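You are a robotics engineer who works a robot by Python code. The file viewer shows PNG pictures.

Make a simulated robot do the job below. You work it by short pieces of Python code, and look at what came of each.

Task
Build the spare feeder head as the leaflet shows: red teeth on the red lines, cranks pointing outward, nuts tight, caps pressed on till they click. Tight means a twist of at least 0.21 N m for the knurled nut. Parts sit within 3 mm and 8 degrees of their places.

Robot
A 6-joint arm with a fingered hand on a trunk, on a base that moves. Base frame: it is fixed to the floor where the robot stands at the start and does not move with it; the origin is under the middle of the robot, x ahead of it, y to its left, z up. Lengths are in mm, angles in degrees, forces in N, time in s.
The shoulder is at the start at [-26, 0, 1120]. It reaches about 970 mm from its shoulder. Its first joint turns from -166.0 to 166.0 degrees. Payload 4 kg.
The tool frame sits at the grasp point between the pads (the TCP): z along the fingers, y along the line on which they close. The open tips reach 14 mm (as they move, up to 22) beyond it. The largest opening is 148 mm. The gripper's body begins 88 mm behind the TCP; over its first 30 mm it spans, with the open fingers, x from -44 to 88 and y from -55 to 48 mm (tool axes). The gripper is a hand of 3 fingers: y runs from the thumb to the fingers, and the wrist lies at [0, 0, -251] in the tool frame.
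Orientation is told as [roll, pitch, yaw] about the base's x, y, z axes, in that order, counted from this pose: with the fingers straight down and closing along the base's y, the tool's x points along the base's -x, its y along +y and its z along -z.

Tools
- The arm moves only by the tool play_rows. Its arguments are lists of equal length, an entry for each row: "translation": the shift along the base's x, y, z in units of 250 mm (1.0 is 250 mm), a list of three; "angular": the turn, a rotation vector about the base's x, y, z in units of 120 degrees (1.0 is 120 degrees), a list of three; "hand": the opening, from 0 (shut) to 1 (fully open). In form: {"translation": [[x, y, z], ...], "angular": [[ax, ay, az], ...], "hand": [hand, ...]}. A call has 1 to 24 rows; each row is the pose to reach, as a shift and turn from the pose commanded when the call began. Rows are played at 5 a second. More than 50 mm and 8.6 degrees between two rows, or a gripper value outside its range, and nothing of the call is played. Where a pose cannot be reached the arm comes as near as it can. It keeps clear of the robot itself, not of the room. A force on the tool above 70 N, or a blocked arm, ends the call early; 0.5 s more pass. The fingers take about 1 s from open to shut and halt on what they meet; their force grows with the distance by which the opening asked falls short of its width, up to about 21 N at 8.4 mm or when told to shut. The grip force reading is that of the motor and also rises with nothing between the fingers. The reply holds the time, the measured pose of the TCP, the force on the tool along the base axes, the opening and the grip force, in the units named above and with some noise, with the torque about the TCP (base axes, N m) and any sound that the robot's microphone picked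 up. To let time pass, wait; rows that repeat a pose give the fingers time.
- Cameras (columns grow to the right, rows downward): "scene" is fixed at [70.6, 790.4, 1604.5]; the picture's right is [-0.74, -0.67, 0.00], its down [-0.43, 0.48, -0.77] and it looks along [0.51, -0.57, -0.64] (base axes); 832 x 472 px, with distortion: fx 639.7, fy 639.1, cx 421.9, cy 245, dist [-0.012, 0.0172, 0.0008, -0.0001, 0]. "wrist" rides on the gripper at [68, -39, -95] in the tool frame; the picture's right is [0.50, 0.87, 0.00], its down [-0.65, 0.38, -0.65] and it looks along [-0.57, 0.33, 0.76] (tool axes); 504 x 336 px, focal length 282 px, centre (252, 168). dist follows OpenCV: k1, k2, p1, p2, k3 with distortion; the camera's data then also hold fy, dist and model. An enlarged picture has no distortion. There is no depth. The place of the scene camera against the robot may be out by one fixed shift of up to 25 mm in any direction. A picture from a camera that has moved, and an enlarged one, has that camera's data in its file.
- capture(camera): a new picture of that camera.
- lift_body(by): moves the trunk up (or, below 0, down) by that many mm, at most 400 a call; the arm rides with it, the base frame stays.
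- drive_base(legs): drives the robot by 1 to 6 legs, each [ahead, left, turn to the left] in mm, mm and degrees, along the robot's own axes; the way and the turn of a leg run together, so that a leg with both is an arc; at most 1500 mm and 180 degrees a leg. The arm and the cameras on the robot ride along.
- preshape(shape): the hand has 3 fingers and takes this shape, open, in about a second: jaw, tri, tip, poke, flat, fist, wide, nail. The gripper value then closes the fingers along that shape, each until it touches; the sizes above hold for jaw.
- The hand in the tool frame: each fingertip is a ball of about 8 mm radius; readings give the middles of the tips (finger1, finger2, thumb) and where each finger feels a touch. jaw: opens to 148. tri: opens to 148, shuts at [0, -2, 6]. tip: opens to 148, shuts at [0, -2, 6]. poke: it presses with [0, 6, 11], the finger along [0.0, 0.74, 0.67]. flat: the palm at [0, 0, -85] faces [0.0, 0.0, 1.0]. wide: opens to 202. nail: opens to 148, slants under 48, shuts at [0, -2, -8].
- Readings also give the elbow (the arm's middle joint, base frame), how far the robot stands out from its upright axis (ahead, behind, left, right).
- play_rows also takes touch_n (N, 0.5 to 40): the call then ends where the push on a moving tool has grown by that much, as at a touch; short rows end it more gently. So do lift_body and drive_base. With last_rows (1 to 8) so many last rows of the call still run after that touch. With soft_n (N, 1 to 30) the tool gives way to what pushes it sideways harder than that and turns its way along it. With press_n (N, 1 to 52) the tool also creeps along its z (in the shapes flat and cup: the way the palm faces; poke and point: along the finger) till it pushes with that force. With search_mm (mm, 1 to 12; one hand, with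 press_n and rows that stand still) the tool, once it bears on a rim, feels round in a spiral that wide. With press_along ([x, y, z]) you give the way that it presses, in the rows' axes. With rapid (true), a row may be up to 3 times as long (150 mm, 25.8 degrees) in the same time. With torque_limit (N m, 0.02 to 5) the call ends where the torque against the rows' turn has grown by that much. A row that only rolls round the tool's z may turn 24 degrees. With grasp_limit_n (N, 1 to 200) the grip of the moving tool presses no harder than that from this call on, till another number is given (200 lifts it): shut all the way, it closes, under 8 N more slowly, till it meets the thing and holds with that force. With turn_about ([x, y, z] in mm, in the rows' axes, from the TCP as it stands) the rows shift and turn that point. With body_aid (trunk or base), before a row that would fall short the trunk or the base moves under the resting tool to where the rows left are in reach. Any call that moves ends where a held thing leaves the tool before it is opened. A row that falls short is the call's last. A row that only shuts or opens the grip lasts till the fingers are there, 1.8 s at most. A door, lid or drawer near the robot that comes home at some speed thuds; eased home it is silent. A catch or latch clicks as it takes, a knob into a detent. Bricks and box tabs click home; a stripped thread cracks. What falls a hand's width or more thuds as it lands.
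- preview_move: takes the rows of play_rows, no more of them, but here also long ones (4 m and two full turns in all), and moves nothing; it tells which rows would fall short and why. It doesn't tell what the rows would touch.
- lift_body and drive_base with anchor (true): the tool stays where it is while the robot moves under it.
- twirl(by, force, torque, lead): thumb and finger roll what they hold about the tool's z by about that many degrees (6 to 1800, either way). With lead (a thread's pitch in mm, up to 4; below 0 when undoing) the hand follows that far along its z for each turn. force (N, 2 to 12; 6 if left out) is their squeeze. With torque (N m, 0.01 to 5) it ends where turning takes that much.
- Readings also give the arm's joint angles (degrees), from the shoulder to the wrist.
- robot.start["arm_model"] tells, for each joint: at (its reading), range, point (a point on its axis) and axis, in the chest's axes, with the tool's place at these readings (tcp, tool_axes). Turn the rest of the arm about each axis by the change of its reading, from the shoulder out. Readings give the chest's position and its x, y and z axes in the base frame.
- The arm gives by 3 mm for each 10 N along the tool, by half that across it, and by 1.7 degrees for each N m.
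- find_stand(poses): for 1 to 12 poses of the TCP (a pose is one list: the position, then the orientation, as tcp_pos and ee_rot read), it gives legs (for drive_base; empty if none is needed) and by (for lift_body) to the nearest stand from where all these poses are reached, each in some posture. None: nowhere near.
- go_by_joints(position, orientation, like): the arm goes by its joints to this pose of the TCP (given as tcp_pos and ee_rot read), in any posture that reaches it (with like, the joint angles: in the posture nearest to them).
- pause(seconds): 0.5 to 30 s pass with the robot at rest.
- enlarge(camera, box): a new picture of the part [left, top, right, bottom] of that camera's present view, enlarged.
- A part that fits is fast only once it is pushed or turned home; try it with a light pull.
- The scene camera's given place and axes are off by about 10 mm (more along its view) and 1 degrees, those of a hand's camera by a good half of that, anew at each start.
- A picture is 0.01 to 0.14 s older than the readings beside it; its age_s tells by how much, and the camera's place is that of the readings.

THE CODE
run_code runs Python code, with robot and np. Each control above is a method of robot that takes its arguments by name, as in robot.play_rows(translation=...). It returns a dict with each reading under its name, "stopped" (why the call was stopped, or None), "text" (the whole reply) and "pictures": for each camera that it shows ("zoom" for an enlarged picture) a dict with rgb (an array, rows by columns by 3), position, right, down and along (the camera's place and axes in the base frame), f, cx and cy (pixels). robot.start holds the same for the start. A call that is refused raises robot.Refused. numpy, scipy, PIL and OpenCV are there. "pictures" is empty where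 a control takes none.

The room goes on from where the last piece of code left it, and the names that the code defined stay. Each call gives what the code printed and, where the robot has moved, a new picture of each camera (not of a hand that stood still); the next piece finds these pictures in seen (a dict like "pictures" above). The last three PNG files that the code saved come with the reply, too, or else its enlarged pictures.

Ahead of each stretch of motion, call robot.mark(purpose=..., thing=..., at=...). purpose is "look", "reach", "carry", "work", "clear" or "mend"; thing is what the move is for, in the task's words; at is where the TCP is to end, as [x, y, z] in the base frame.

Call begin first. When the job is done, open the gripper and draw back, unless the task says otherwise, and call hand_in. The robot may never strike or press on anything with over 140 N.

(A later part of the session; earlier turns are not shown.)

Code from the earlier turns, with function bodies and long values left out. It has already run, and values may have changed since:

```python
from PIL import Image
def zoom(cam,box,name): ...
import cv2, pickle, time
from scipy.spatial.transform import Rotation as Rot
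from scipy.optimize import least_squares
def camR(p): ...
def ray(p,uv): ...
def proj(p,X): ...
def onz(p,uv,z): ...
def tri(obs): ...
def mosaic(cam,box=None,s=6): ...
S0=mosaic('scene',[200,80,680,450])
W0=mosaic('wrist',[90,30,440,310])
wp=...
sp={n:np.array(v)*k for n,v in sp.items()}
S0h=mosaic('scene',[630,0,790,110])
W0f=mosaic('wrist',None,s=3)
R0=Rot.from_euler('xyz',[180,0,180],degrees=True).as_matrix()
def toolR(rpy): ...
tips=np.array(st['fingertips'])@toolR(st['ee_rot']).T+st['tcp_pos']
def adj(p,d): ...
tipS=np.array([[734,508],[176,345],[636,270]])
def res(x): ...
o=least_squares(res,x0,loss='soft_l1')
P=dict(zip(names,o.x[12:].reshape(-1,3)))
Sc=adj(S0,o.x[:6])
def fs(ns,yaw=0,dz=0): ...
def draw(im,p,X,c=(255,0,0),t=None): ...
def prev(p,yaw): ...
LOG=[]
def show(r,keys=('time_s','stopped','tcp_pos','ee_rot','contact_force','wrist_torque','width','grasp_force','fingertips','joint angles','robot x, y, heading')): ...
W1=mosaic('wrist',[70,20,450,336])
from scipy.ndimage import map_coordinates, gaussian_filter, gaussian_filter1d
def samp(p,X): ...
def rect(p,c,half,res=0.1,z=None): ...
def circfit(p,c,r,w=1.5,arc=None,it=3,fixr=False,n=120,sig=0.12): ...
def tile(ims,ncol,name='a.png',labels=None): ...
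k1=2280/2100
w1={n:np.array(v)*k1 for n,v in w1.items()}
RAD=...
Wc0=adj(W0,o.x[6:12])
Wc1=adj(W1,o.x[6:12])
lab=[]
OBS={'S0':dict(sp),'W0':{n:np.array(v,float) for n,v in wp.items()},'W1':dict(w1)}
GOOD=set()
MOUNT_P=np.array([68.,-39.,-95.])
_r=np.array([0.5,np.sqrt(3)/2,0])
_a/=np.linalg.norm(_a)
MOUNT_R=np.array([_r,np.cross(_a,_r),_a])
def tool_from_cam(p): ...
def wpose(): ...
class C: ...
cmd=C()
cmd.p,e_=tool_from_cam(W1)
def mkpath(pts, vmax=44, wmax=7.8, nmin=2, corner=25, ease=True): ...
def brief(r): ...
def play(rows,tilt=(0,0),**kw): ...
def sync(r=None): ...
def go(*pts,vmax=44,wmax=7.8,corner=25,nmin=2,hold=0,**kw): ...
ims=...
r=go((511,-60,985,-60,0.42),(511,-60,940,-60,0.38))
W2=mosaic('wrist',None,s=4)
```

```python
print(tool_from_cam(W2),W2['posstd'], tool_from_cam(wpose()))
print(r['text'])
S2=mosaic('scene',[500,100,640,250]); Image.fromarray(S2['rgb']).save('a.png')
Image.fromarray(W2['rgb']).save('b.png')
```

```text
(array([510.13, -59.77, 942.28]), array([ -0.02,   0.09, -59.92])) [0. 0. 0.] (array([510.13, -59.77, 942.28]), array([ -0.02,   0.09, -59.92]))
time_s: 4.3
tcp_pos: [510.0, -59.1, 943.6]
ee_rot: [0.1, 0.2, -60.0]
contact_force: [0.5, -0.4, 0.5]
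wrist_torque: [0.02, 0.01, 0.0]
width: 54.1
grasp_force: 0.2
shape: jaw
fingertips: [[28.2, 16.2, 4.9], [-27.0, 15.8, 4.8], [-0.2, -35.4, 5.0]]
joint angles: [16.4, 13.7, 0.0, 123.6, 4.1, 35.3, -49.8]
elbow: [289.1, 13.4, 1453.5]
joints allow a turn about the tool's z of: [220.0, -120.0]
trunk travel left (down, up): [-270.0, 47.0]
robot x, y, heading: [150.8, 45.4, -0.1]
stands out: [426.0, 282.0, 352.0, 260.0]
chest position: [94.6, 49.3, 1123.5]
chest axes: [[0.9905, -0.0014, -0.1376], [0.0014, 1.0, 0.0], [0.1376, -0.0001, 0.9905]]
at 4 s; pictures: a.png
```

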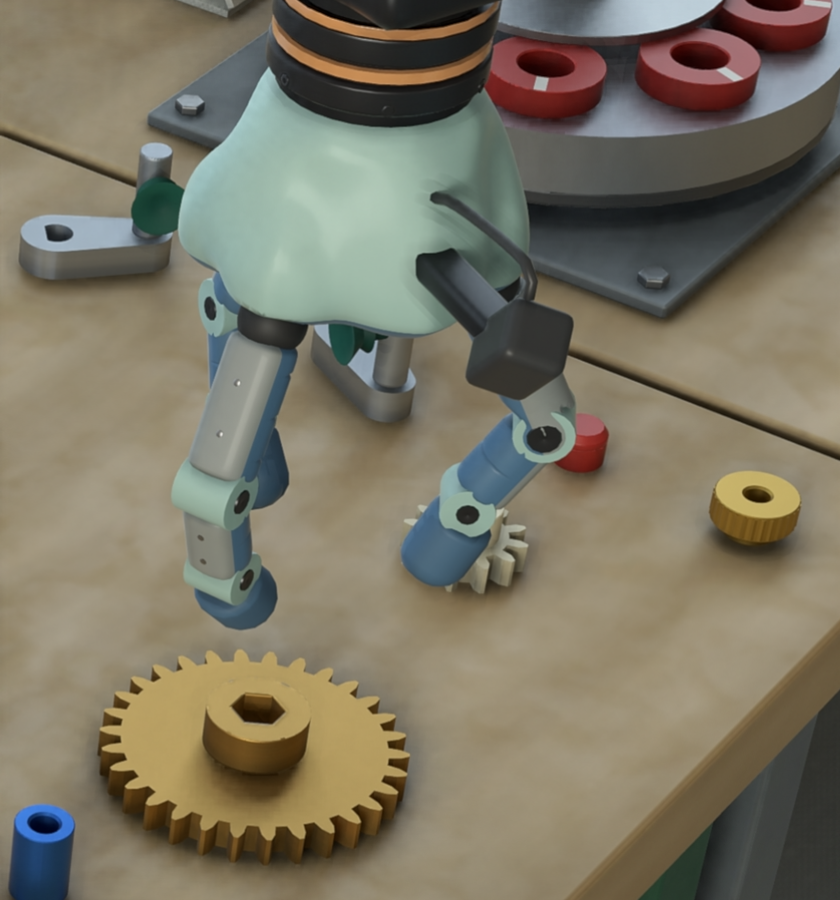

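```python
VIEWS={'S0':S0,'W0':W0,'W1':W1,'W2':W2}
CAL=C(); CAL.s=o.x[:6].copy(); CAL.w=np.zeros(6); CAL.v={}
def adjw(p,d,dv=None):
    # d: shift and turn in the camera's own axes
    R=camR(p); q=dict(p); q['position']=np.array(p['position'])+R.T@d[:3]; R2=Rot.from_rotvec(np.radians(d[3:])).as_matrix().T@R
    q['right'],q['down'],q['along']=R2
    return q if dv is None else adj(q,dv)
def cal(p,vn=None):
    if p.get('cam')=='scene': return adj(p,CAL.s)
    return adjw(p,CAL.w,CAL.v.get(vn))
SAME=(['nutA','nutB','nutC'],['capA','capB','capC'],['idlA','idlB','idlC'],['spA','spB','spC'],['crA_pin','crB_pin','crC_pin'],['crB_hole','crC_hole'],['H1','H2','H3','h1','h2','h3'],['P1','P2','P3','I1','I2','I3'],['T1','T2','T3'],['spinA','spinB','spinC'])
def bundle(sv=(0.4,0.06)):
    names=[n for n in P if any(n in OBS[v] for v in OBS)]; wv=[v for v in VIEWS if v[0]=='W']
    cnt={n:sum(n in OBS[v] for v in OBS) for n in names}
    def unpack(x):
        CAL.s=x[:6].copy(); CAL.w=x[6:12].copy(); CAL.v={v:x[12+6*i:18+6*i].copy() for i,v in enumerate(wv)}
        return dict(zip(names,x[12+6*len(wv):].reshape(-1,3)))
    def res(x,verbose=False):
        D=unpack(x); r=[]
        for vn in VIEWS:
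            v=cal(VIEWS[vn],vn); ns=[n for n in OBS[vn] if n in D]
            e=proj(v,np.array([D[n] for n in ns]))-np.array([OBS[vn][n] for n in ns])
            sg=np.array([0.5 if (vn,n) in GOOD else 2.0 for n in ns])
            r+=list((e/sg[:,None]).ravel())
            if verbose: print(vn,{n:round(float(np.linalg.norm(k_)),1) for n,k_ in zip(ns,e)})
        for g in SAME:
            z=np.array([D[n][2] for n in g if n in D]); r+=list((z-z.mean())/0.08) if len(z) else []
        r+=list(((proj(adj(S0h,CAL.s),tips)-tipS)/10).ravel())
        r+=list(CAL.s[:3]/20)+list(CAL.s[3:]/1)+list(CAL.w[:3]/4)+list(CAL.w[3:]/0.5)
        for v in wv: r+=list(CAL.v[v][:3]/sv[0])+list(CAL.v[v][3:]/sv[1])
        return np.array(r)
    x0=np.r_[CAL.s,CAL.w,np.concatenate([CAL.v.get(v,np.zeros(6)) for v in wv]),np.array([P[n] for n in names]).ravel()]
    o_=least_squares(res,x0,loss='soft_l1',x_scale='jac'); res(o_.x,True); P.update(unpack(o_.x))
    sd=np.sqrt(np.diag(np.linalg.pinv(o_.jac.T@o_.jac)))
    print('cost',o_.cost,'\nscene',CAL.s,sd[:6],'\nwrist',CAL.w,sd[6:12]); print(CAL.v)
OBS['W2']={'sun':np.array([260.5,96])*4,'spA':np.array([411,49])*4,'spB':np.array([454,107])*4,'H1':np.array([293.5,274.5])*4,'h1':np.array([319,235.5])*4}
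bundle()
def addfeat(vn,ns,use_obs=False):
    v=cal(VIEWS[vn],vn); OBS.setdefault(vn,{}); ims=[];lab=[]
    for n in ns:
        c0=onz(v,OBS[vn][n],P[n][2]) if use_obs and n in OBS[vn] else P[n]
        c,rr,q=circfit(v,c0,RAD[n],w=1.3); hf=RAD[n]*1.5
        im=rect(v,c,hf,hf/100); cv2.circle(im,(100,100),int(round(rr/hf*100)),(255,0,0),1); ims.append(im); lab.append(f'{vn}{n} {rr:.2f} {q:.1f}')
        if q>0.5: OBS[vn][n]=proj(v,c); GOOD.add((vn,n))
    return ims,lab
RAD.update(nutA=13.3,nutB=13.3,nutC=13.3,idlA=10.6,idlB=10.6,idlC=10.6,H1=8.2,H2=8.2,H3=8.2,h1=4.4,h2=4.4,h3=4.4)
ims,lab=addfeat('W2',['sun','spA','spB','H1','h1'],True)
for n in ['P1','P2','P3','I1','I2','I3','T1','T2','T3']: RAD[n]=2.9
a,b=addfeat('S0',['P1','P2','P3','I1','I2','I3','T1','T2','T3'],True)
tile(ims+a,7,labels=lab+b)
bundle()
for n in P: print(n,P[n])
```

```text
S0 {'nutA': 0.1, 'capA': 2.1, 'idlA': 0.3, 'sun': 0.1, 'spA': 0.2, 'spB': 0.1, 'idlB': 0.2, 'nutB': 0.2, 'crA_pin': 1.2, 'crB_pin': 1.3, 'crB_hole': 1.1, 'spinA': 1.5, 'idlC': 0.4, 'knob': 3.6, 'H1': 0.0, 'H2': 0.2, 'H3': 0.2, 'h1': 0.1, 'h2': 0.3, 'h3': 0.1, 'capB': 1.4, 'nutC': 0.2, 'spinB': 0.7, 'crC_hole': 0.6, 'crC_pin': 0.3, 'spinC': 0.0, 'P1': 1.3, 'I1': 1.3, 'hex': 0.9, 'T1': 0.5, 'I2': 0.8, 'P2': 1.2, 'bolt': 0.0, 'T2': 0.0, 'T3': 0.0, 'I3': 0.0, 'P3': 0.0, 'spC': 0.0, 'capC': 2.2}
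W0 {'nutA': 0.0, 'capA': 1.2, 'idlA': 0.1, 'sun': 0.2, 'spA': 0.0, 'spB': 0.1, 'idlB': 0.5, 'nutB': 0.3, 'crA_pin': 0.4, 'crB_pin': 1.0, 'crB_hole': 1.5, 'spinA': 0.4, 'idlC': 0.1, 'knob': 1.6, 'H1': 0.0, 'H2': 0.1, 'H3': 0.0, 'h1': 0.1, 'h3': 0.1, 'capB': 1.7, 'nutC': 0.2, 'spinB': 1.4, 'crC_hole': 0.1, 'crC_pin': 1.0, 'P1': 1.5, 'I1': 1.5, 'hex': 1.4, 'T1': 1.8, 'I2': 1.4, 'P2': 1.3, 'bolt': 0.0}
W1 {'sun': 0.2, 'spA': 0.2, 'spB': 0.2, 'idlB': 0.1, 'crA_pin': 0.3, 'crB_pin': 1.6, 'crB_hole': 1.6, 'spinA': 1.0, 'idlC': 0.2, 'knob': 1.0, 'H1': 0.1, 'H2': 0.2, 'H3': 0.2, 'h1': 0.1, 'h2': 0.4, 'h3': 0.1, 'capB': 0.9, 'nutC': 0.2, 'spinB': 0.5, 'crC_hole': 0.5, 'crC_pin': 0.5, 'capC': 2.4, 'T1': 1.5, 'P2': 1.0}
W2 {'sun': 1.7, 'spA': 1.5, 'spB': 1.8, 'H1': 1.7, 'h1': 0.5}
cost 18.588235969528775 
scene [-10.24  -4.75  -2.29   0.62  -0.28  -0.59] [4.45 4.12 2.54 0.05 0.05 0.25] 
wrist [ 1.89  0.35 -8.69 -0.39 -0.19 -0.59] [1.31 1.39 1.39 0.08 0.17 0.19]
{'W0': array([-0.35, -0.12, -0.18,  0.01,  0.02, -0.02]), 'W1': array([ 0.32,  0.07, -0.07, -0.04, -0.01,  0.03]), 'W2': array([ 0.04,  0.03,  0.35,  0.  , -0.03, -0.  ])}
S0 {'nutA': 0.2, 'capA': 2.1, 'idlA': 0.3, 'sun': 0.1, 'spA': 0.0, 'spB': 0.1, 'idlB': 0.3, 'nutB': 0.3, 'crA_pin': 1.3, 'crB_pin': 1.2, 'crB_hole': 1.1, 'spinA': 1.3, 'idlC': 0.4, 'knob': 3.5, 'H1': 0.0, 'H2': 0.3, 'H3': 0.2, 'h1': 0.1, 'h2': 0.4, 'h3': 0.1, 'capB': 1.4, 'nutC': 0.2, 'spinB': 0.6, 'crC_hole': 0.6, 'crC_pin': 0.3, 'spinC': 0.0, 'P1': 0.1, 'I1': 0.1, 'hex': 0.8, 'T1': 0.1, 'I2': 0.0, 'P2': 0.1, 'bolt': 0.1, 'T2': 0.0, 'T3': 0.0, 'I3': 0.0, 'P3': 0.0, 'spC': 0.0, 'capC': 2.3}
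W0 {'nutA': 0.2, 'capA': 1.2, 'idlA': 0.1, 'sun': 0.4, 'spA': 0.0, 'spB': 0.2, 'idlB': 0.5, 'nutB': 0.5, 'crA_pin': 0.2, 'crB_pin': 1.1, 'crB_hole': 1.6, 'spinA': 0.3, 'idlC': 0.0, 'knob': 1.6, 'H1': 0.0, 'H2': 0.1, 'H3': 0.1, 'h1': 0.1, 'h3': 0.1, 'capB': 1.8, 'nutC': 0.2, 'spinB': 1.3, 'crC_hole': 0.2, 'crC_pin': 0.9, 'P1': 1.6, 'I1': 2.1, 'hex': 1.2, 'T1': 1.8, 'I2': 1.6, 'P2': 2.0, 'bolt': 0.0}
W1 {'sun': 0.2, 'spA': 0.2, 'spB': 0.1, 'idlB': 0.0, 'crA_pin': 0.5, 'crB_pin': 1.6, 'crB_hole': 1.6, 'spinA': 0.9, 'idlC': 0.1, 'knob': 0.9, 'H1': 0.0, 'H2': 0.2, 'H3': 0.2, 'h1': 0.0, 'h2': 0.3, 'h3': 0.1, 'capB': 0.9, 'nutC': 0.1, 'spinB': 0.6, 'crC_hole': 0.5, 'crC_pin': 0.5, 'capC': 2.5, 'T1': 1.8, 'P2': 1.9}
W2 {'sun': 0.2, 'spA': 0.1, 'spB': 0.1, 'H1': 0.1, 'h1': 0.1}
cost 18.591585120201763 
scene [-10.8   -5.01  -2.8    0.61  -0.32  -0.56] [4.41 4.   2.39 0.04 0.05 0.25] 
wrist [ 1.65  0.62 -8.9  -0.34 -0.23 -0.63] [1.25 1.31 1.37 0.06 0.17 0.19]
{'W0': array([-0.4 , -0.12, -0.17,  0.02,  0.01, -0.03]), 'W1': array([ 0.36,  0.08, -0.08, -0.03, -0.02,  0.02]), 'W2': array([ 0.03,  0.03,  0.37,  0.  , -0.  ,  0.01])}
nutA [ 459.83 -271.52  864.87]
capA [ 525.48 -271.63  863.34]
idlA [ 524.97 -195.41  871.93]
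sun [516.22 -55.95 872.92]
spA [531.93  34.78 875.87]
spB [585.39  52.74 875.85]
idlB [513.98  88.21 871.95]
nutB [448.27  63.6  864.9 ]
crA_pin [ 592.29 -256.14  895.18]
crB_pin [ 712.52 -283.38  895.19]
crB_hole [ 736.98 -261.19  862.16]
spinA [ 860.61 -259.21  906.75]
idlC [ 922.52 -263.03  871.96]
knob [782.57 -48.75 879.38]
H1 [ 773.69 -144.84  855.21]
H2 [704.31   7.04 855.21]
H3 [870.25  -8.9  855.21]
h1 [706.67 -83.7  855.23]
h3 [850.95 -97.51 855.23]
capB [735.48 156.85 863.33]
nutC [788.31 179.11 864.85]
spinB [745.89 236.72 906.75]
crC_hole [857.84 184.78 862.15]
crC_pin [892.08 185.24 895.19]
P1 [514.62 197.25 894.52]
I1 [530.74 226.32 894.53]
hex [561.48 281.61 896.27]
T1 [604.42 209.8  919.83]
I2 [624.46 282.52 894.52]
P2 [657.59 283.11 894.52]
bolt [ 558.77 -382.02  858.49]
spinC [746.33 442.25 906.75]
T2 [601.8  354.85 919.83]
T3 [477.48 280.23 919.83]
I3 [528.81 335.64 894.52]
P3 [511.72 364.07 894.52]
spC [448.94 450.59 875.86]
capC [950.17 151.16 863.34]
h2 [790.63  34.53 855.21]
at 4 s; pictures: a.png
```

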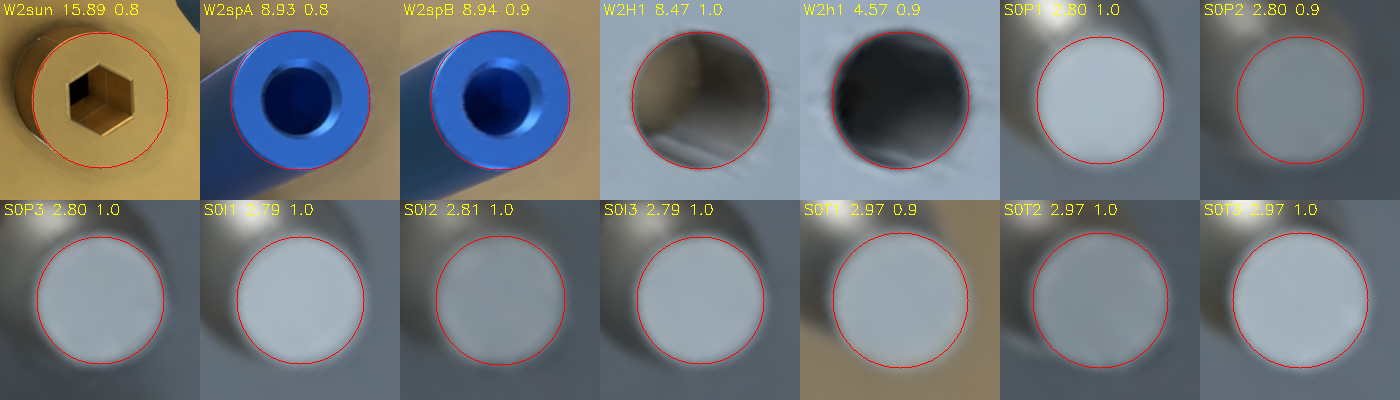

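```python
def tipsW(r,p):
    tp,e=tool_from_cam(p); return np.array(r['fingertips'])@toolR(e).T+tp
def ball(im,v,X,R=8,c=(255,0,0)):
    d=X-v['position']; d/=np.linalg.norm(d); a=np.cross(d,[0,0,1.]); a/=np.linalg.norm(a); b=np.cross(d,a)
    t=np.linspace(0,2*np.pi,60); uv=proj(v,X+R*(np.outer(np.cos(t),a)+np.outer(np.sin(t),b)))
    cv2.polylines(im,[np.round((uv-0.5)*8).astype(np.int32)],True,c,1,cv2.LINE_AA,3)
T=tipsW(r,W2)
im=S2['rgb'].copy(); [ball(im,cal(S2),X) for X in T]; Image.fromarray(cv2.resize(im[380:700,130:560],None,fx=2,fy=2)).save('a.png')
im=W2['rgb'].copy(); [ball(im,cal(W2),X) for X in T]; [ball(im,W2,X,c=(0,255,0)) for X in T];Image.fromarray(im[250:1000,450:1600]).save('b.png')
im=W0f['rgb'].copy(); T0=tipsW(robot.start,W0); [ball(im,cal(W0f),X) for X in T0]; [ball(im,W0f,X,c=(0,255,0)) for X in T0];Image.fromarray(im).save('c.png')
```

```text
at 4 s; pictures: a.png, b.png, c.png
```

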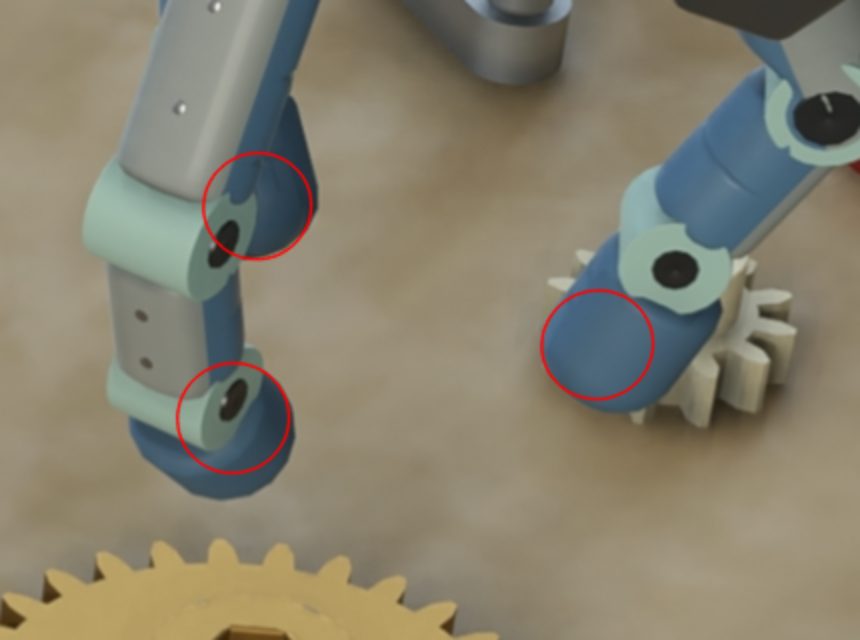

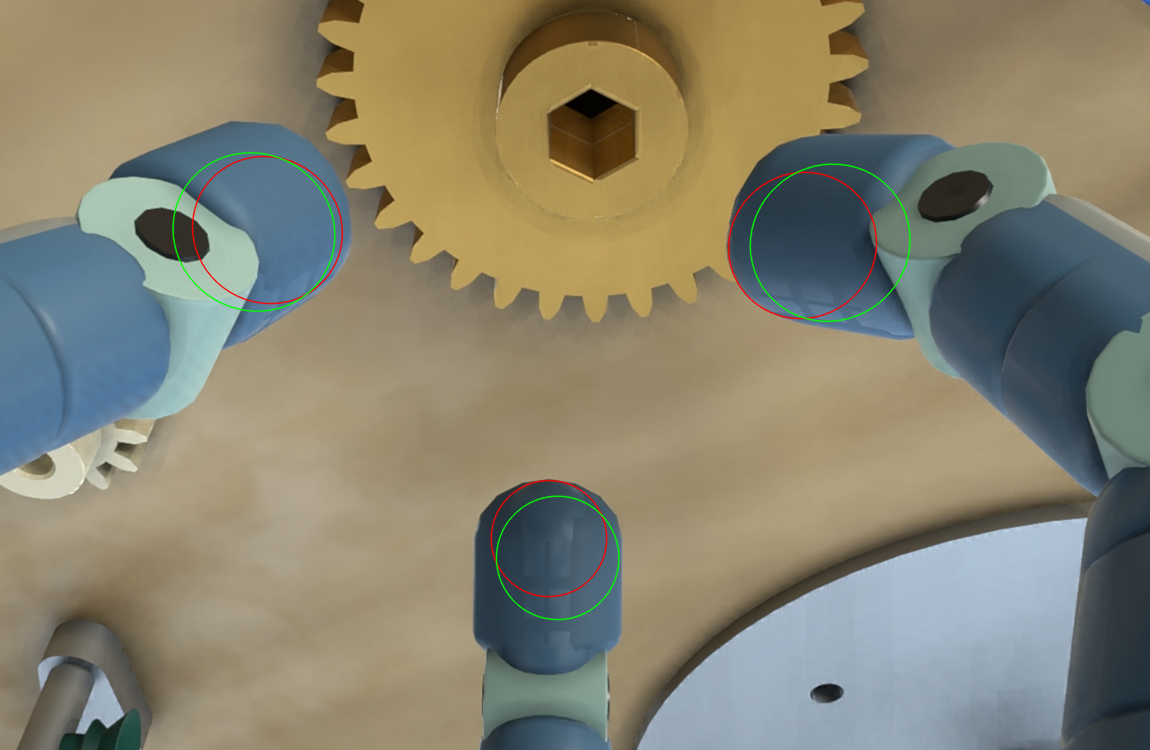

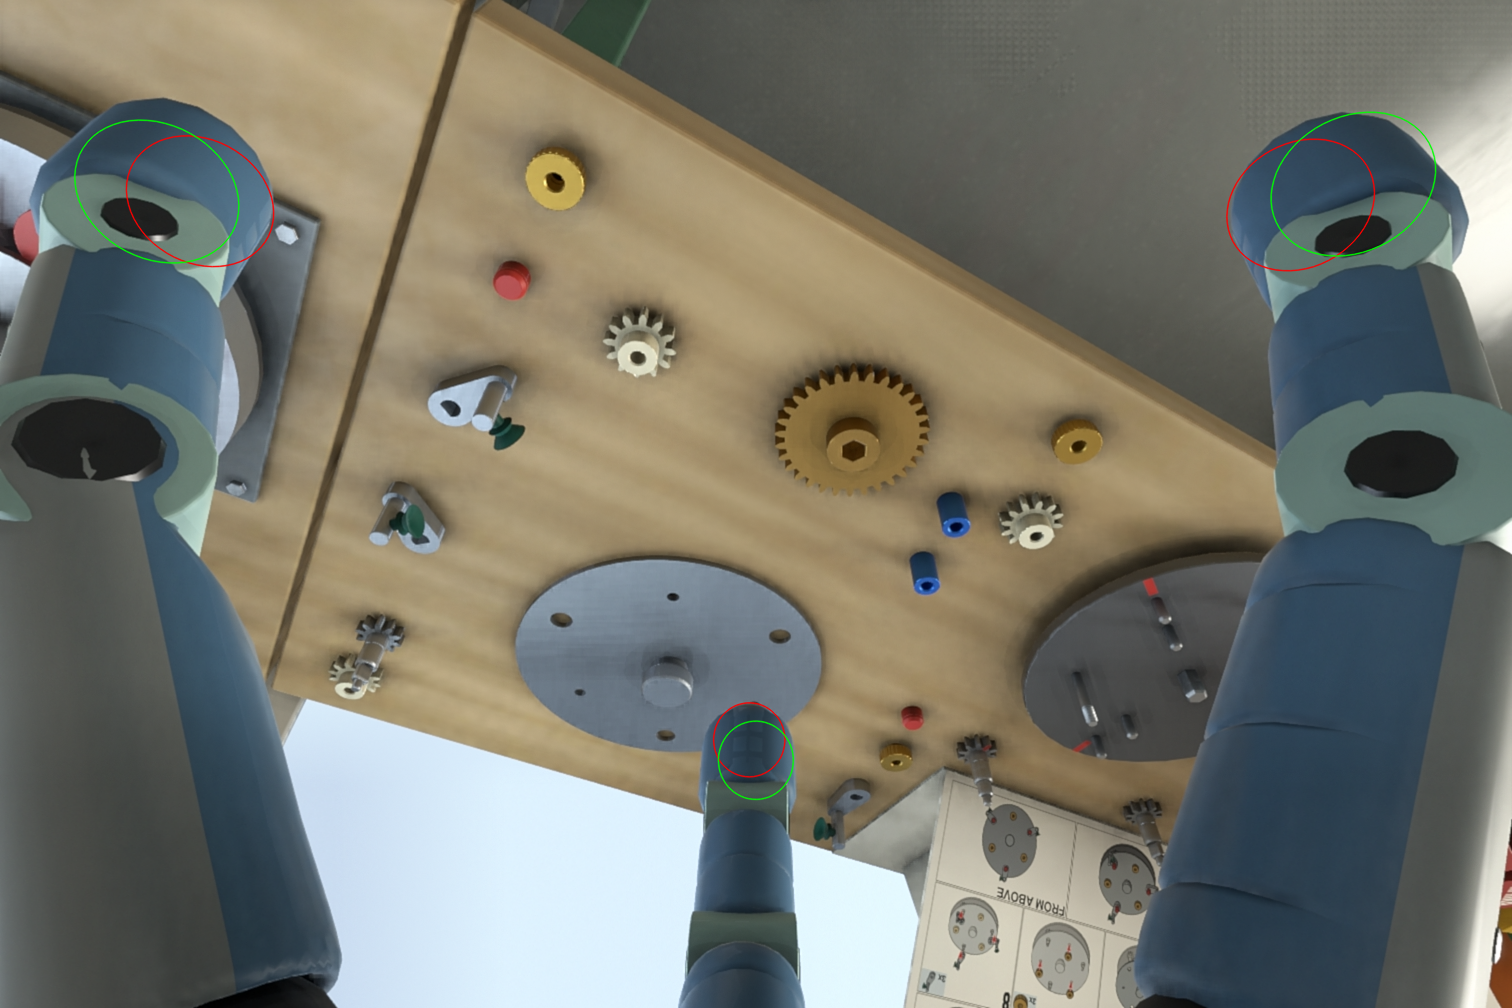

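```python
s=P['sun']
r=go((s[0],s[1],905,-60,0.33),(s[0],s[1],886,-60,0.30))
print(sync(r))
r=play([(s[0],s[1],z,-60,0.30) for z in np.arange(884,869,-2.)],touch_n=2.0)
print(sync(r))
```

```text
t 5.4 tcp [515.1, -56.0, 884.7] [0.1, 0.2, -59.8] F [-1.0, -0.3, -0.3] M [0.03, 0.01, -0.02] w 44.3 g 0.1 tips [[25.4, 15.7, 5.6], [-24.5, 14.3, 6.0], [0.3, -30.8, 4.9]] | joints allow a turn about the tool's z of: [220.0, -120.0]
(array([515.4 , -54.9 , 884.55]), array([  0.05,   0.16, -59.73]))
t 7.4 tcp [516.4, -57.6, 876.1] [0.0, 0.2, -60.2] F [-0.1, 0.1, 2.9] M [-0.06, 0.03, 0.0] w 43.1 g 0.1 tips [[26.2, 15.3, 6.1], [-25.0, 14.9, 6.3], [0.4, -29.3, 6.3]] | touch: [-, -, [-2.4, -33.2, 15.3]] ; joints allow a turn about the tool's z of: [220.0, -120.0] ; stopped in row 8: the force on the tool changed by as much as was asked; the commanded pose now lies on the row's line, as far along as the tool got
(array([516.97, -56.99, 875.12]), array([  0.01,   0.16, -60.29]))
at 7 s; pictures: scene, wrist
```

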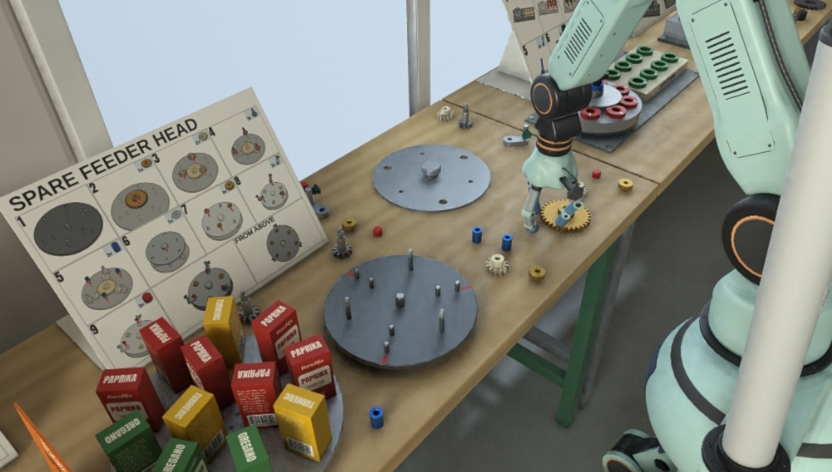

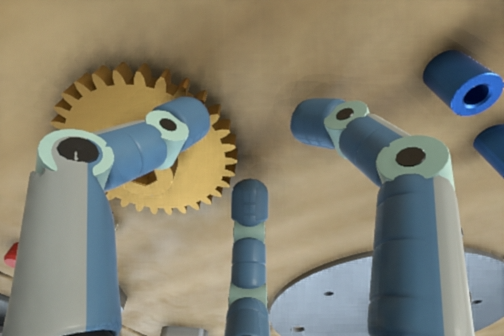

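```python
for q in LOG[-2:]: print(q['text']); print()
tile([cv2.resize(LOG[-2]['pictures']['wrist']['rgb'],None,fx=2,fy=2),cv2.resize(LOG[-2]['pictures']['scene']['rgb'][100:324,420:756],None,fx=3,fy=3)],2,'a.png')
S3=mosaic('scene',[490,140,630,280]); Image.fromarray(S3['rgb']).save('b.png')
W3=mosaic('wrist',None,s=3); Image.fromarray(W3['rgb']).save('c.png')
print(tool_from_cam(W3))
```

```text
time_s: 5.4
tcp_pos: [515.1, -56.0, 884.7]
ee_rot: [0.1, 0.2, -59.8]
contact_force: [-1.0, -0.3, -0.3]
wrist_torque: [0.03, 0.01, -0.02]
width: 44.3
grasp_force: 0.1
shape: jaw
fingertips: [[25.4, 15.7, 5.6], [-24.5, 14.3, 6.0], [0.3, -30.8, 4.9]]
joint angles: [15.3, 21.8, 0.0, 123.8, 5.0, 26.9, -49.9]
elbow: [335.9, 2.7, 1425.4]
joints allow a turn about the tool's z of: [220.0, -120.0]
trunk travel left (down, up): [-270.0, 47.0]
robot x, y, heading: [150.8, 45.4, -0.1]
stands out: [430.0, 282.0, 352.0, 260.0]
chest position: [94.5, 49.3, 1123.5]
chest axes: [[0.9905, -0.0014, -0.1375], [0.0014, 1.0, 0.0], [0.1375, -0.0002, 0.9905]]

time_s: 7.4
tcp_pos: [516.4, -57.6, 876.1]
ee_rot: [0.0, 0.2, -60.2]
contact_force: [-0.1, 0.1, 2.9]
wrist_torque: [-0.06, 0.03, 0.0]
width: 43.1
grasp_force: 0.1
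shape: jaw
fingertips: [[26.2, 15.3, 6.1], [-25.0, 14.9, 6.3], [0.4, -29.3, 6.3]]
touch: [-, -, [-2.4, -33.2, 15.3]]
joint angles: [15.4, 23.2, 0.0, 123.7, 5.1, 25.6, -49.6]
elbow: [341.3, 0.8, 1421.4]
joints allow a turn about the tool's z of: [220.0, -120.0]
trunk travel left (down, up): [-270.0, 47.0]
robot x, y, heading: [150.8, 45.4, -0.1]
stands out: [430.0, 282.0, 352.0, 260.0]
chest position: [94.4, 49.3, 1123.5]
chest axes: [[0.9905, -0.0014, -0.1374], [0.0014, 1.0, 0.0], [0.1374, -0.0002, 0.9905]]
stopped in row 8: the force on the tool changed by as much as was asked; the commanded pose now lies on the row's line, as far along as the tool got

Traceback (most recent call last):
  File "code22", line 3, in <module>
    tile([cv2.resize(LOG[-2]['pictures']['wrist']['rgb'],None,fx=2,fy=2),cv2.resize(LOG[-2]['pictures']['scene']['rgb'][100:324,420:756],None,fx=3,fy=3)],2,'a.png')
                     ~~~~~~~~~~~~~~~~~~~^^^^^^^^^
KeyError: 'wrist'
at 7 s; pictures: none, as the robot has not moved
```

```python
S3=mosaic('scene',[490,140,630,280]); Image.fromarray(S3['rgb']).save('b.png')
W3=mosaic('wrist',None,s=3); Image.fromarray(W3['rgb']).save('c.png')
print(tool_from_cam(W3))
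print(mkpath.__defaults__)
```

```text
(array([516.97, -56.99, 875.12]), array([  0.01,   0.16, -60.29]))
(44, 7.8, 2, 25, True)
at 7 s; pictures: b.png, c.png
```

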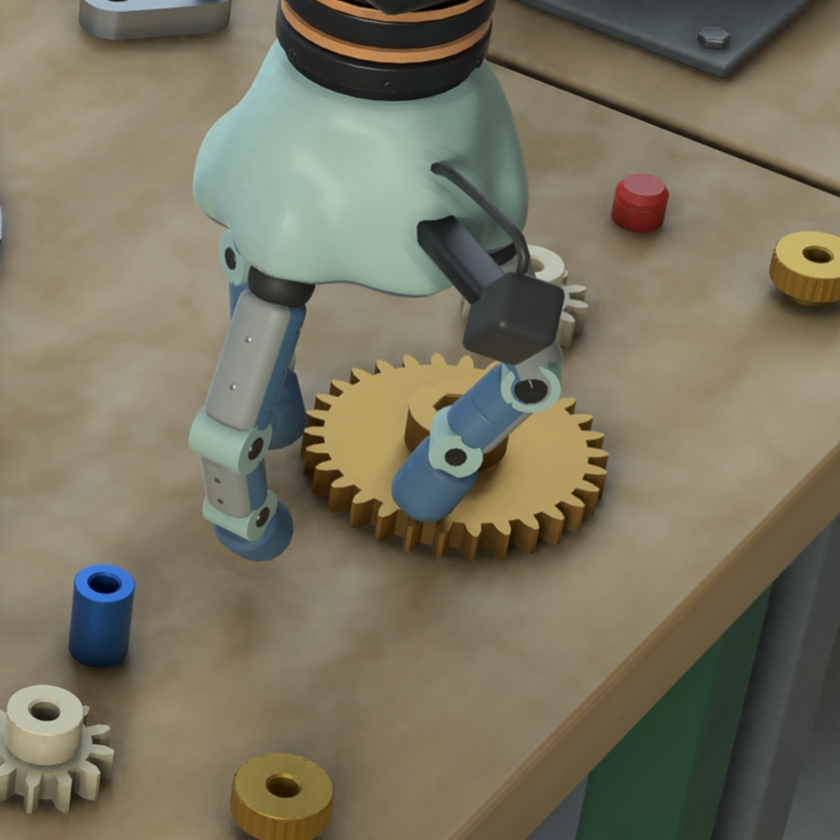

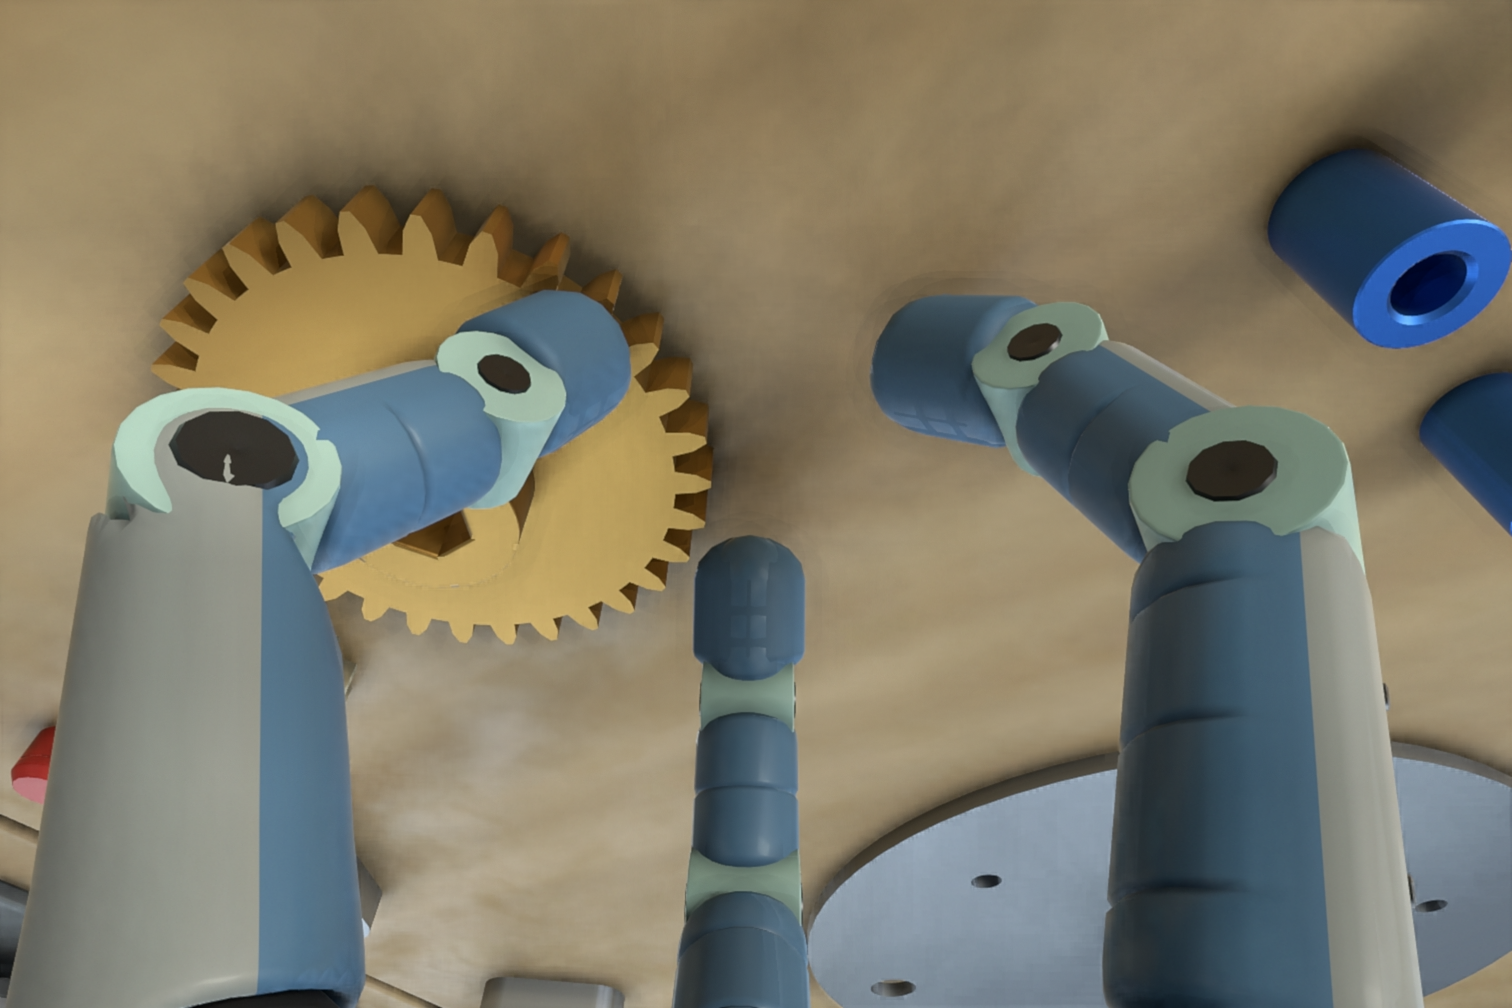

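```python
v=cal(W3); s3=cal(S3)
for vv,nm in ((v,'W'),(s3,'S')):
    c,rr,q=circfit(vv,P['spA'],8.9,w=1.5); print(nm,'spA',c-P['spA'],rr,q)
tile([rect(v,[516,-85,862],80,0.2),rect(s3,[516,-85,862],80,0.2)],2,'a.png')
tile([rect(cal(W2),[516.2,-56,862],55,0.15),rect(cal(W1),[516.2,-56,862],55,0.15),rect(cal(S0),[516.2,-56,862],55,0.15)],3,'b.png')
```

```text
W spA [0.84 1.29 0.  ] 9.035529037350464 0.95
S spA [0.12 0.03 0.  ] 8.80194610906457 0.8916666666666667
at 7 s; pictures: a.png
```

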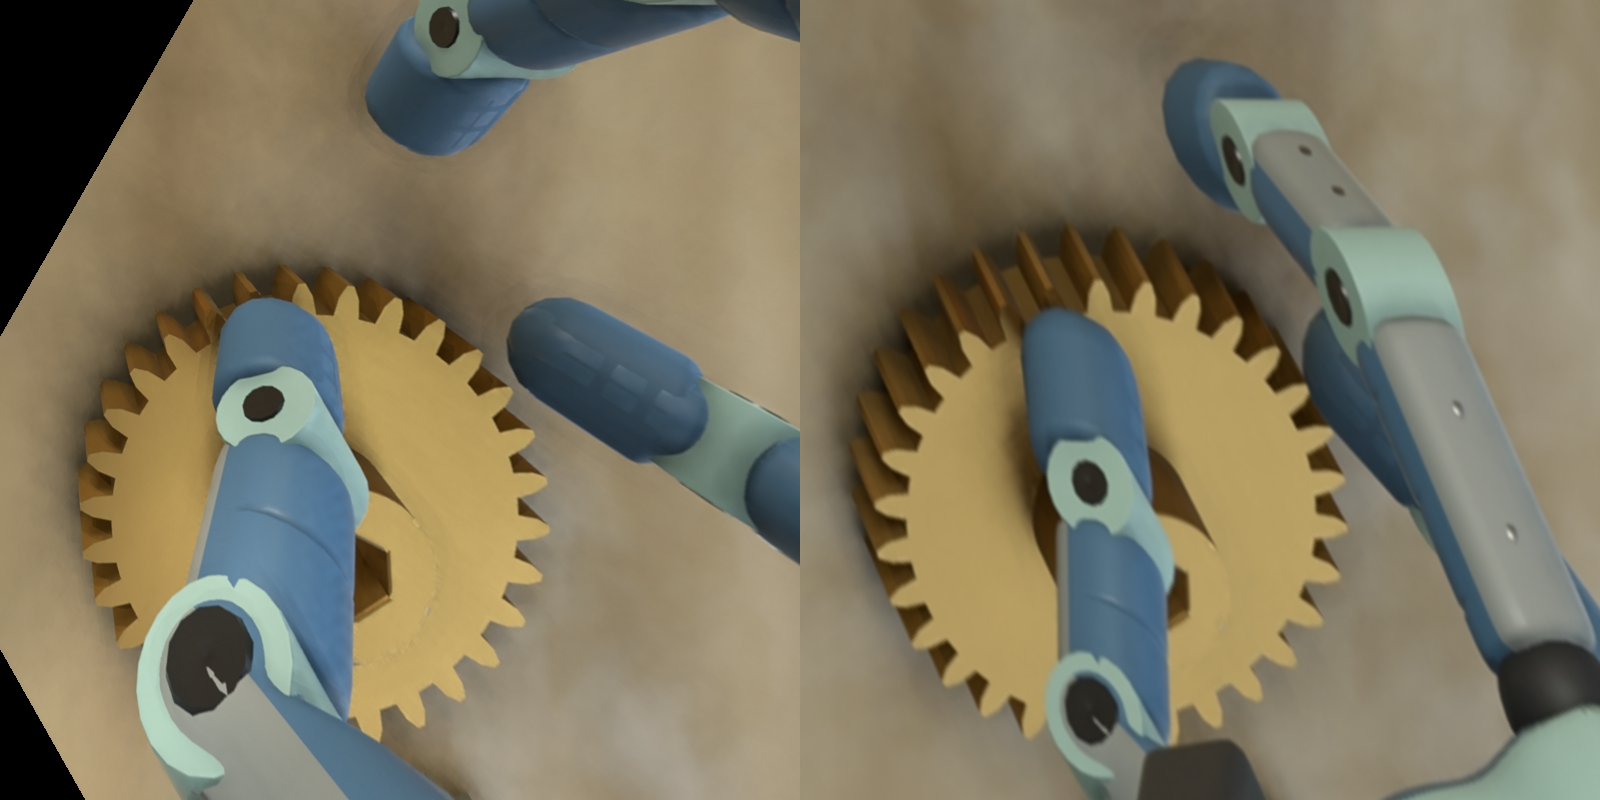

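```python
VIEWS['W3']=W3
RAD.update(spA=8.9,spB=8.9,spC=8.9,H1=8.45,H2=8.45,H3=8.45,h1=4.55,h2=4.55,h3=4.55,sun=15.9,idlA=10.9,idlB=10.9,idlC=10.9,nutA=13.7,nutB=13.7,nutC=13.7)
ims,lab=addfeat('W3',['spA','H1','h1']); print(lab)
bundle()
def gear_outline(N,m=3.,ra=None,rf=None,bl=0.4,pa=20,npt=7):
    rp=N*m/2; ra=ra or rp+m; rf=rf or rp-1.25*m; rb=rp*np.cos(np.radians(pa)); inv=lambda a:np.tan(a)-a
    def half(r): 
        r=max(r,rb); return (np.pi*m/2-bl)/2/rp+inv(np.radians(pa))-inv(np.arccos(rb/r))
    pts=[];nr=[]
    for k_ in range(N):
        a0=2*np.pi*k_/N
        for sg in (-1,1):
            for r_ in np.linspace(rf+1.0,ra-0.4,npt):
                f=lambda r:np.array([r*np.cos(a0+sg*half(r)),r*np.sin(a0+sg*half(r))])
                t=f(r_+0.01)-f(r_-0.01); t/=np.linalg.norm(t); pts.append(f(r_)); nr.append(sg*np.array([-t[1],t[0]]))
    return np.array(pts),np.array(nr)
def circ_outline(r,n=60,c=(0,0),a=(0,360)):
    t=np.radians(np.linspace(a[0],a[1],n,endpoint=False)); u=np.stack([np.cos(t),np.sin(t)],1); return np.array(c)+r*u,u
def poly_outline(V,n=8):
    pts=[];nr=[]
    for a,b in zip(V,np.roll(V,-1,0)):
        t=(b-a)/np.linalg.norm(b-a)
        for f in np.linspace(0.15,0.85,n): pts.append(a+f*(b-a)); nr.append([t[1],-t[0]])
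    return np.array(pts),np.array(nr)
def hex_outline(af): return poly_outline(np.array([[np.cos(a),np.sin(a)] for a in np.arange(6)*np.pi/3])*af/np.sqrt(3))
def r2(a): a=np.radians(a); return np.array([[np.cos(a),-np.sin(a)],[np.sin(a),np.cos(a)]])
def fitshape(v,ol,c,ang,w=1.0,it=4,fixang=False,fixc=False,sig=0.12,freez=False):
    pts,nr=ol; x=np.array([c[0],c[1],ang,0.,1.]); z=c[2]
    for i in range(it):
        Pw=x[4]*pts@r2(x[2]).T+x[:2]; Nw=nr@r2(x[2]).T; s=np.arange(-w,w+1e-6,0.03)+x[3]
        X=np.concatenate([Pw[:,None]+Nw[:,None]*s[None,:,None],np.full((len(Pw),len(s),1),z)],-1)
        G=np.linalg.norm(gaussian_filter1d(samp(v,X),sig/0.03,axis=1,order=1,mode='nearest'),axis=2)
        j=G.argmax(1); g=G.max(1); E=X[np.arange(len(Pw)),j,:2]; ok=(j>1)&(j<len(s)-2)&(g>0.25*np.percentile(g,70))
        def f(y):
            e=np.sum((E-(y[4]*pts@r2(y[2]).T+y[:2]))*(nr@r2(y[2]).T),1)[ok]-y[3]
            return np.r_[e,(y[2]-ang)*(100 if fixang else 1e-4),(y[:2]-c[:2])*(100 if fixc else 1e-4),(y[4]-1)*(1e-3 if freez else 1e4),y[3]*0.05]
        x=least_squares(f,x,loss='cauchy',f_scale=0.1).x; w=max(0.4,w*0.6)
    q=(np.abs(f(x)[:-5])<0.15).sum()/len(pts)
    return np.array([x[0],x[1],z]),x[2],q,x[3],x[4]
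def score(v,ol,c,ang,d=0.25):
    pts,nr=ol; Pw=pts@r2(ang).T+c[:2]; Nw=nr@r2(ang).T; Z=np.full((len(Pw),1),c[2])
    return np.sqrt(np.linalg.norm(samp(v,np.hstack([Pw+d*Nw,Z]))-samp(v,np.hstack([Pw-d*Nw,Z])),axis=1)).mean()
def scan(v,ol,c,period,rad=0.,step=0.5,da=1.,d=0.35):
    best=(-1,)
    g=np.arange(-rad,rad+1e-6,step)
    for dx in g:
        for dy in g:
            for a in (np.arange(0,period,da) if np.isscalar(period) else np.arange(period[0],period[1],da)):
                cc=np.array(c)+[dx,dy,0]; s_=score(v,ol,cc,a,d)
                if s_>best[0]: best=(s_,cc,a)
    return best[1],best[2]
def ovl(v,items,c,half,n=500):
    res=2*half/n; im=np.ascontiguousarray(rect(v,c,half,res))
    for ol,cc,ang in items:
        Pw=ol[0]@r2(ang).T+cc[:2]; 
        for p_ in Pw:
            X=onz(v,proj(v,[p_[0],p_[1],cc[2]]),c[2]); cv2.circle(im,(int(round(((X[0]-c[0])/res+n/2-0.5)*8)),int(round((-(X[1]-c[1])/res+n/2-0.5)*8))),6,(255,0,0),-1,cv2.LINE_AA,3)
    return im
G30=gear_outline(30);G12=gear_outline(12);G10=gear_outline(10);HEX=hex_outline(14.6)
ims=[]
for vn in ('S0','W0','W1','W2'):
    v=cal(VIEWS[vn],vn); c=np.array([*P['sun'][:2],862.]); c,a=scan(v,G30,c,12,1.0,0.5,0.5); f_=fitshape(v,G30,c,a); h_=fitshape(v,HEX,P['sun'],33); print(vn,f_,h_); ims.append(ovl(v,[(G30,f_[0],f_[1]),(HEX,h_[0],h_[1])],f_[0],52))
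for v in (cal(W3,'W3'),cal(S3)):
    c,a=scan(v,G30,np.array([500,-108,862.]),12,2.5,0.5,1); f_=fitshape(v,G30,c,a); print(f_); ims.append(ovl(v,[(G30,f_[0],f_[1])],f_[0],52))
tile(ims,3); print(P['sun'],P['hex'],P['H1'])
```

```text
['W3spA 9.04 0.9', 'W3H1 8.49 0.7', 'W3h1 4.57 0.8']
S0 {'nutA': 0.2, 'capA': 2.1, 'idlA': 0.3, 'sun': 0.1, 'spA': 0.0, 'spB': 0.1, 'idlB': 0.3, 'nutB': 0.3, 'crA_pin': 1.3, 'crB_pin': 1.2, 'crB_hole': 1.1, 'spinA': 1.4, 'idlC': 0.4, 'knob': 3.6, 'H1': 0.0, 'H2': 0.3, 'H3': 0.2, 'h1': 0.2, 'h2': 0.3, 'h3': 0.1, 'capB': 1.4, 'nutC': 0.2, 'spinB': 0.6, 'crC_hole': 0.5, 'crC_pin': 0.3, 'spinC': 0.0, 'P1': 0.1, 'I1': 0.1, 'hex': 0.8, 'T1': 0.1, 'I2': 0.0, 'P2': 0.1, 'bolt': 0.1, 'T2': 0.0, 'T3': 0.0, 'I3': 0.0, 'P3': 0.0, 'spC': 0.0, 'capC': 2.3}
W0 {'nutA': 0.1, 'capA': 1.2, 'idlA': 0.1, 'sun': 0.4, 'spA': 0.1, 'spB': 0.2, 'idlB': 0.5, 'nutB': 0.5, 'crA_pin': 0.3, 'crB_pin': 1.0, 'crB_hole': 1.6, 'spinA': 0.4, 'idlC': 0.0, 'knob': 1.6, 'H1': 0.0, 'H2': 0.1, 'H3': 0.1, 'h1': 0.0, 'h3': 0.1, 'capB': 1.8, 'nutC': 0.2, 'spinB': 1.3, 'crC_hole': 0.1, 'crC_pin': 0.9, 'P1': 1.6, 'I1': 2.1, 'hex': 1.3, 'T1': 1.8, 'I2': 1.6, 'P2': 2.0, 'bolt': 0.1}
W1 {'sun': 0.2, 'spA': 0.2, 'spB': 0.1, 'idlB': 0.0, 'crA_pin': 0.4, 'crB_pin': 1.6, 'crB_hole': 1.7, 'spinA': 1.0, 'idlC': 0.2, 'knob': 1.0, 'H1': 0.0, 'H2': 0.2, 'H3': 0.2, 'h1': 0.0, 'h2': 0.3, 'h3': 0.1, 'capB': 0.9, 'nutC': 0.1, 'spinB': 0.6, 'crC_hole': 0.5, 'crC_pin': 0.4, 'capC': 2.5, 'T1': 1.8, 'P2': 1.9}
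W2 {'sun': 0.3, 'spA': 0.1, 'spB': 0.1, 'H1': 0.1, 'h1': 0.1}
W3 {'spA': 0.1, 'H1': 0.1, 'h1': 0.0}
cost 20.08808498971079 
scene [-10.21  -6.34  -3.1    0.62  -0.32  -0.54] [4.31 3.32 2.14 0.04 0.04 0.25] 
wrist [ 1.3   0.83 -8.23 -0.36 -0.21 -0.64] [1.16 1.3  1.29 0.06 0.17 0.19]
{'W0': array([-0.31, -0.11, -0.17,  0.02,  0.01, -0.02]), 'W1': array([ 0.24,  0.1 , -0.04, -0.03, -0.02,  0.02]), 'W2': array([ 0.14,  0.39,  0.78,  0.03, -0.  ,  0.02]), 'W3': array([-0.12, -0.43, -0.14, -0.02, -0.  , -0.01])}
S0 (array([515.61, -54.35, 862.  ]), np.float64(8.846913517556763), np.float64(0.8261904761904761), np.float64(-0.28974595983689105), np.float64(0.999999670483153)) (array([516.86, -56.24, 873.23]), np.float64(32.813843746802284), np.float64(0.7708333333333334), np.float64(-0.06961922753607895), np.float64(0.9999999999873072))
W0 (array([515.8 , -56.79, 862.  ]), np.float64(8.814401443542335), np.float64(0.6642857142857143), np.float64(-0.24554799231172272), np.float64(0.9999997338033433)) (array([516.8 , -55.93, 873.23]), np.float64(32.97803266476336), np.float64(1.0), np.float64(-0.2185474986205089), np.float64(0.999999999960588))
W1 (array([516.22, -56.66, 862.  ]), np.float64(8.819282195064245), np.float64(0.7785714285714286), np.float64(-0.28534108388561685), np.float64(0.9999995774294629)) (array([516.64, -55.98, 873.23]), np.float64(32.97341698656773), np.float64(1.0), np.float64(-0.1863517588636561), np.float64(0.9999999999662811))
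W2 (array([515.98, -55.71, 862.  ]), np.float64(8.78641713941425), np.float64(0.6071428571428571), np.float64(-0.3652888119523731), np.float64(0.9999995236558695)) (array([516.68, -56.05, 873.23]), np.float64(32.54240223237406), np.float64(0.8333333333333334), np.float64(-0.17417254570905183), np.float64(0.9999999999684533))
(array([ 499.03, -109.3 ,  862.  ]), np.float64(9.18154912236383), np.float64(0.5023809523809524), np.float64(-0.4450245395581122), np.float64(0.9999994559009224))
(array([ 498.88, -108.71,  862.  ]), np.float64(9.20522726178858), np.float64(0.7261904761904762), np.float64(-0.3051780341185348), np.float64(0.9999996354516063))
[516.63 -56.01 873.23] [561.7  281.17 896.6 ] [ 773.81 -144.63  855.56]
at 7 s; pictures: a.png
```

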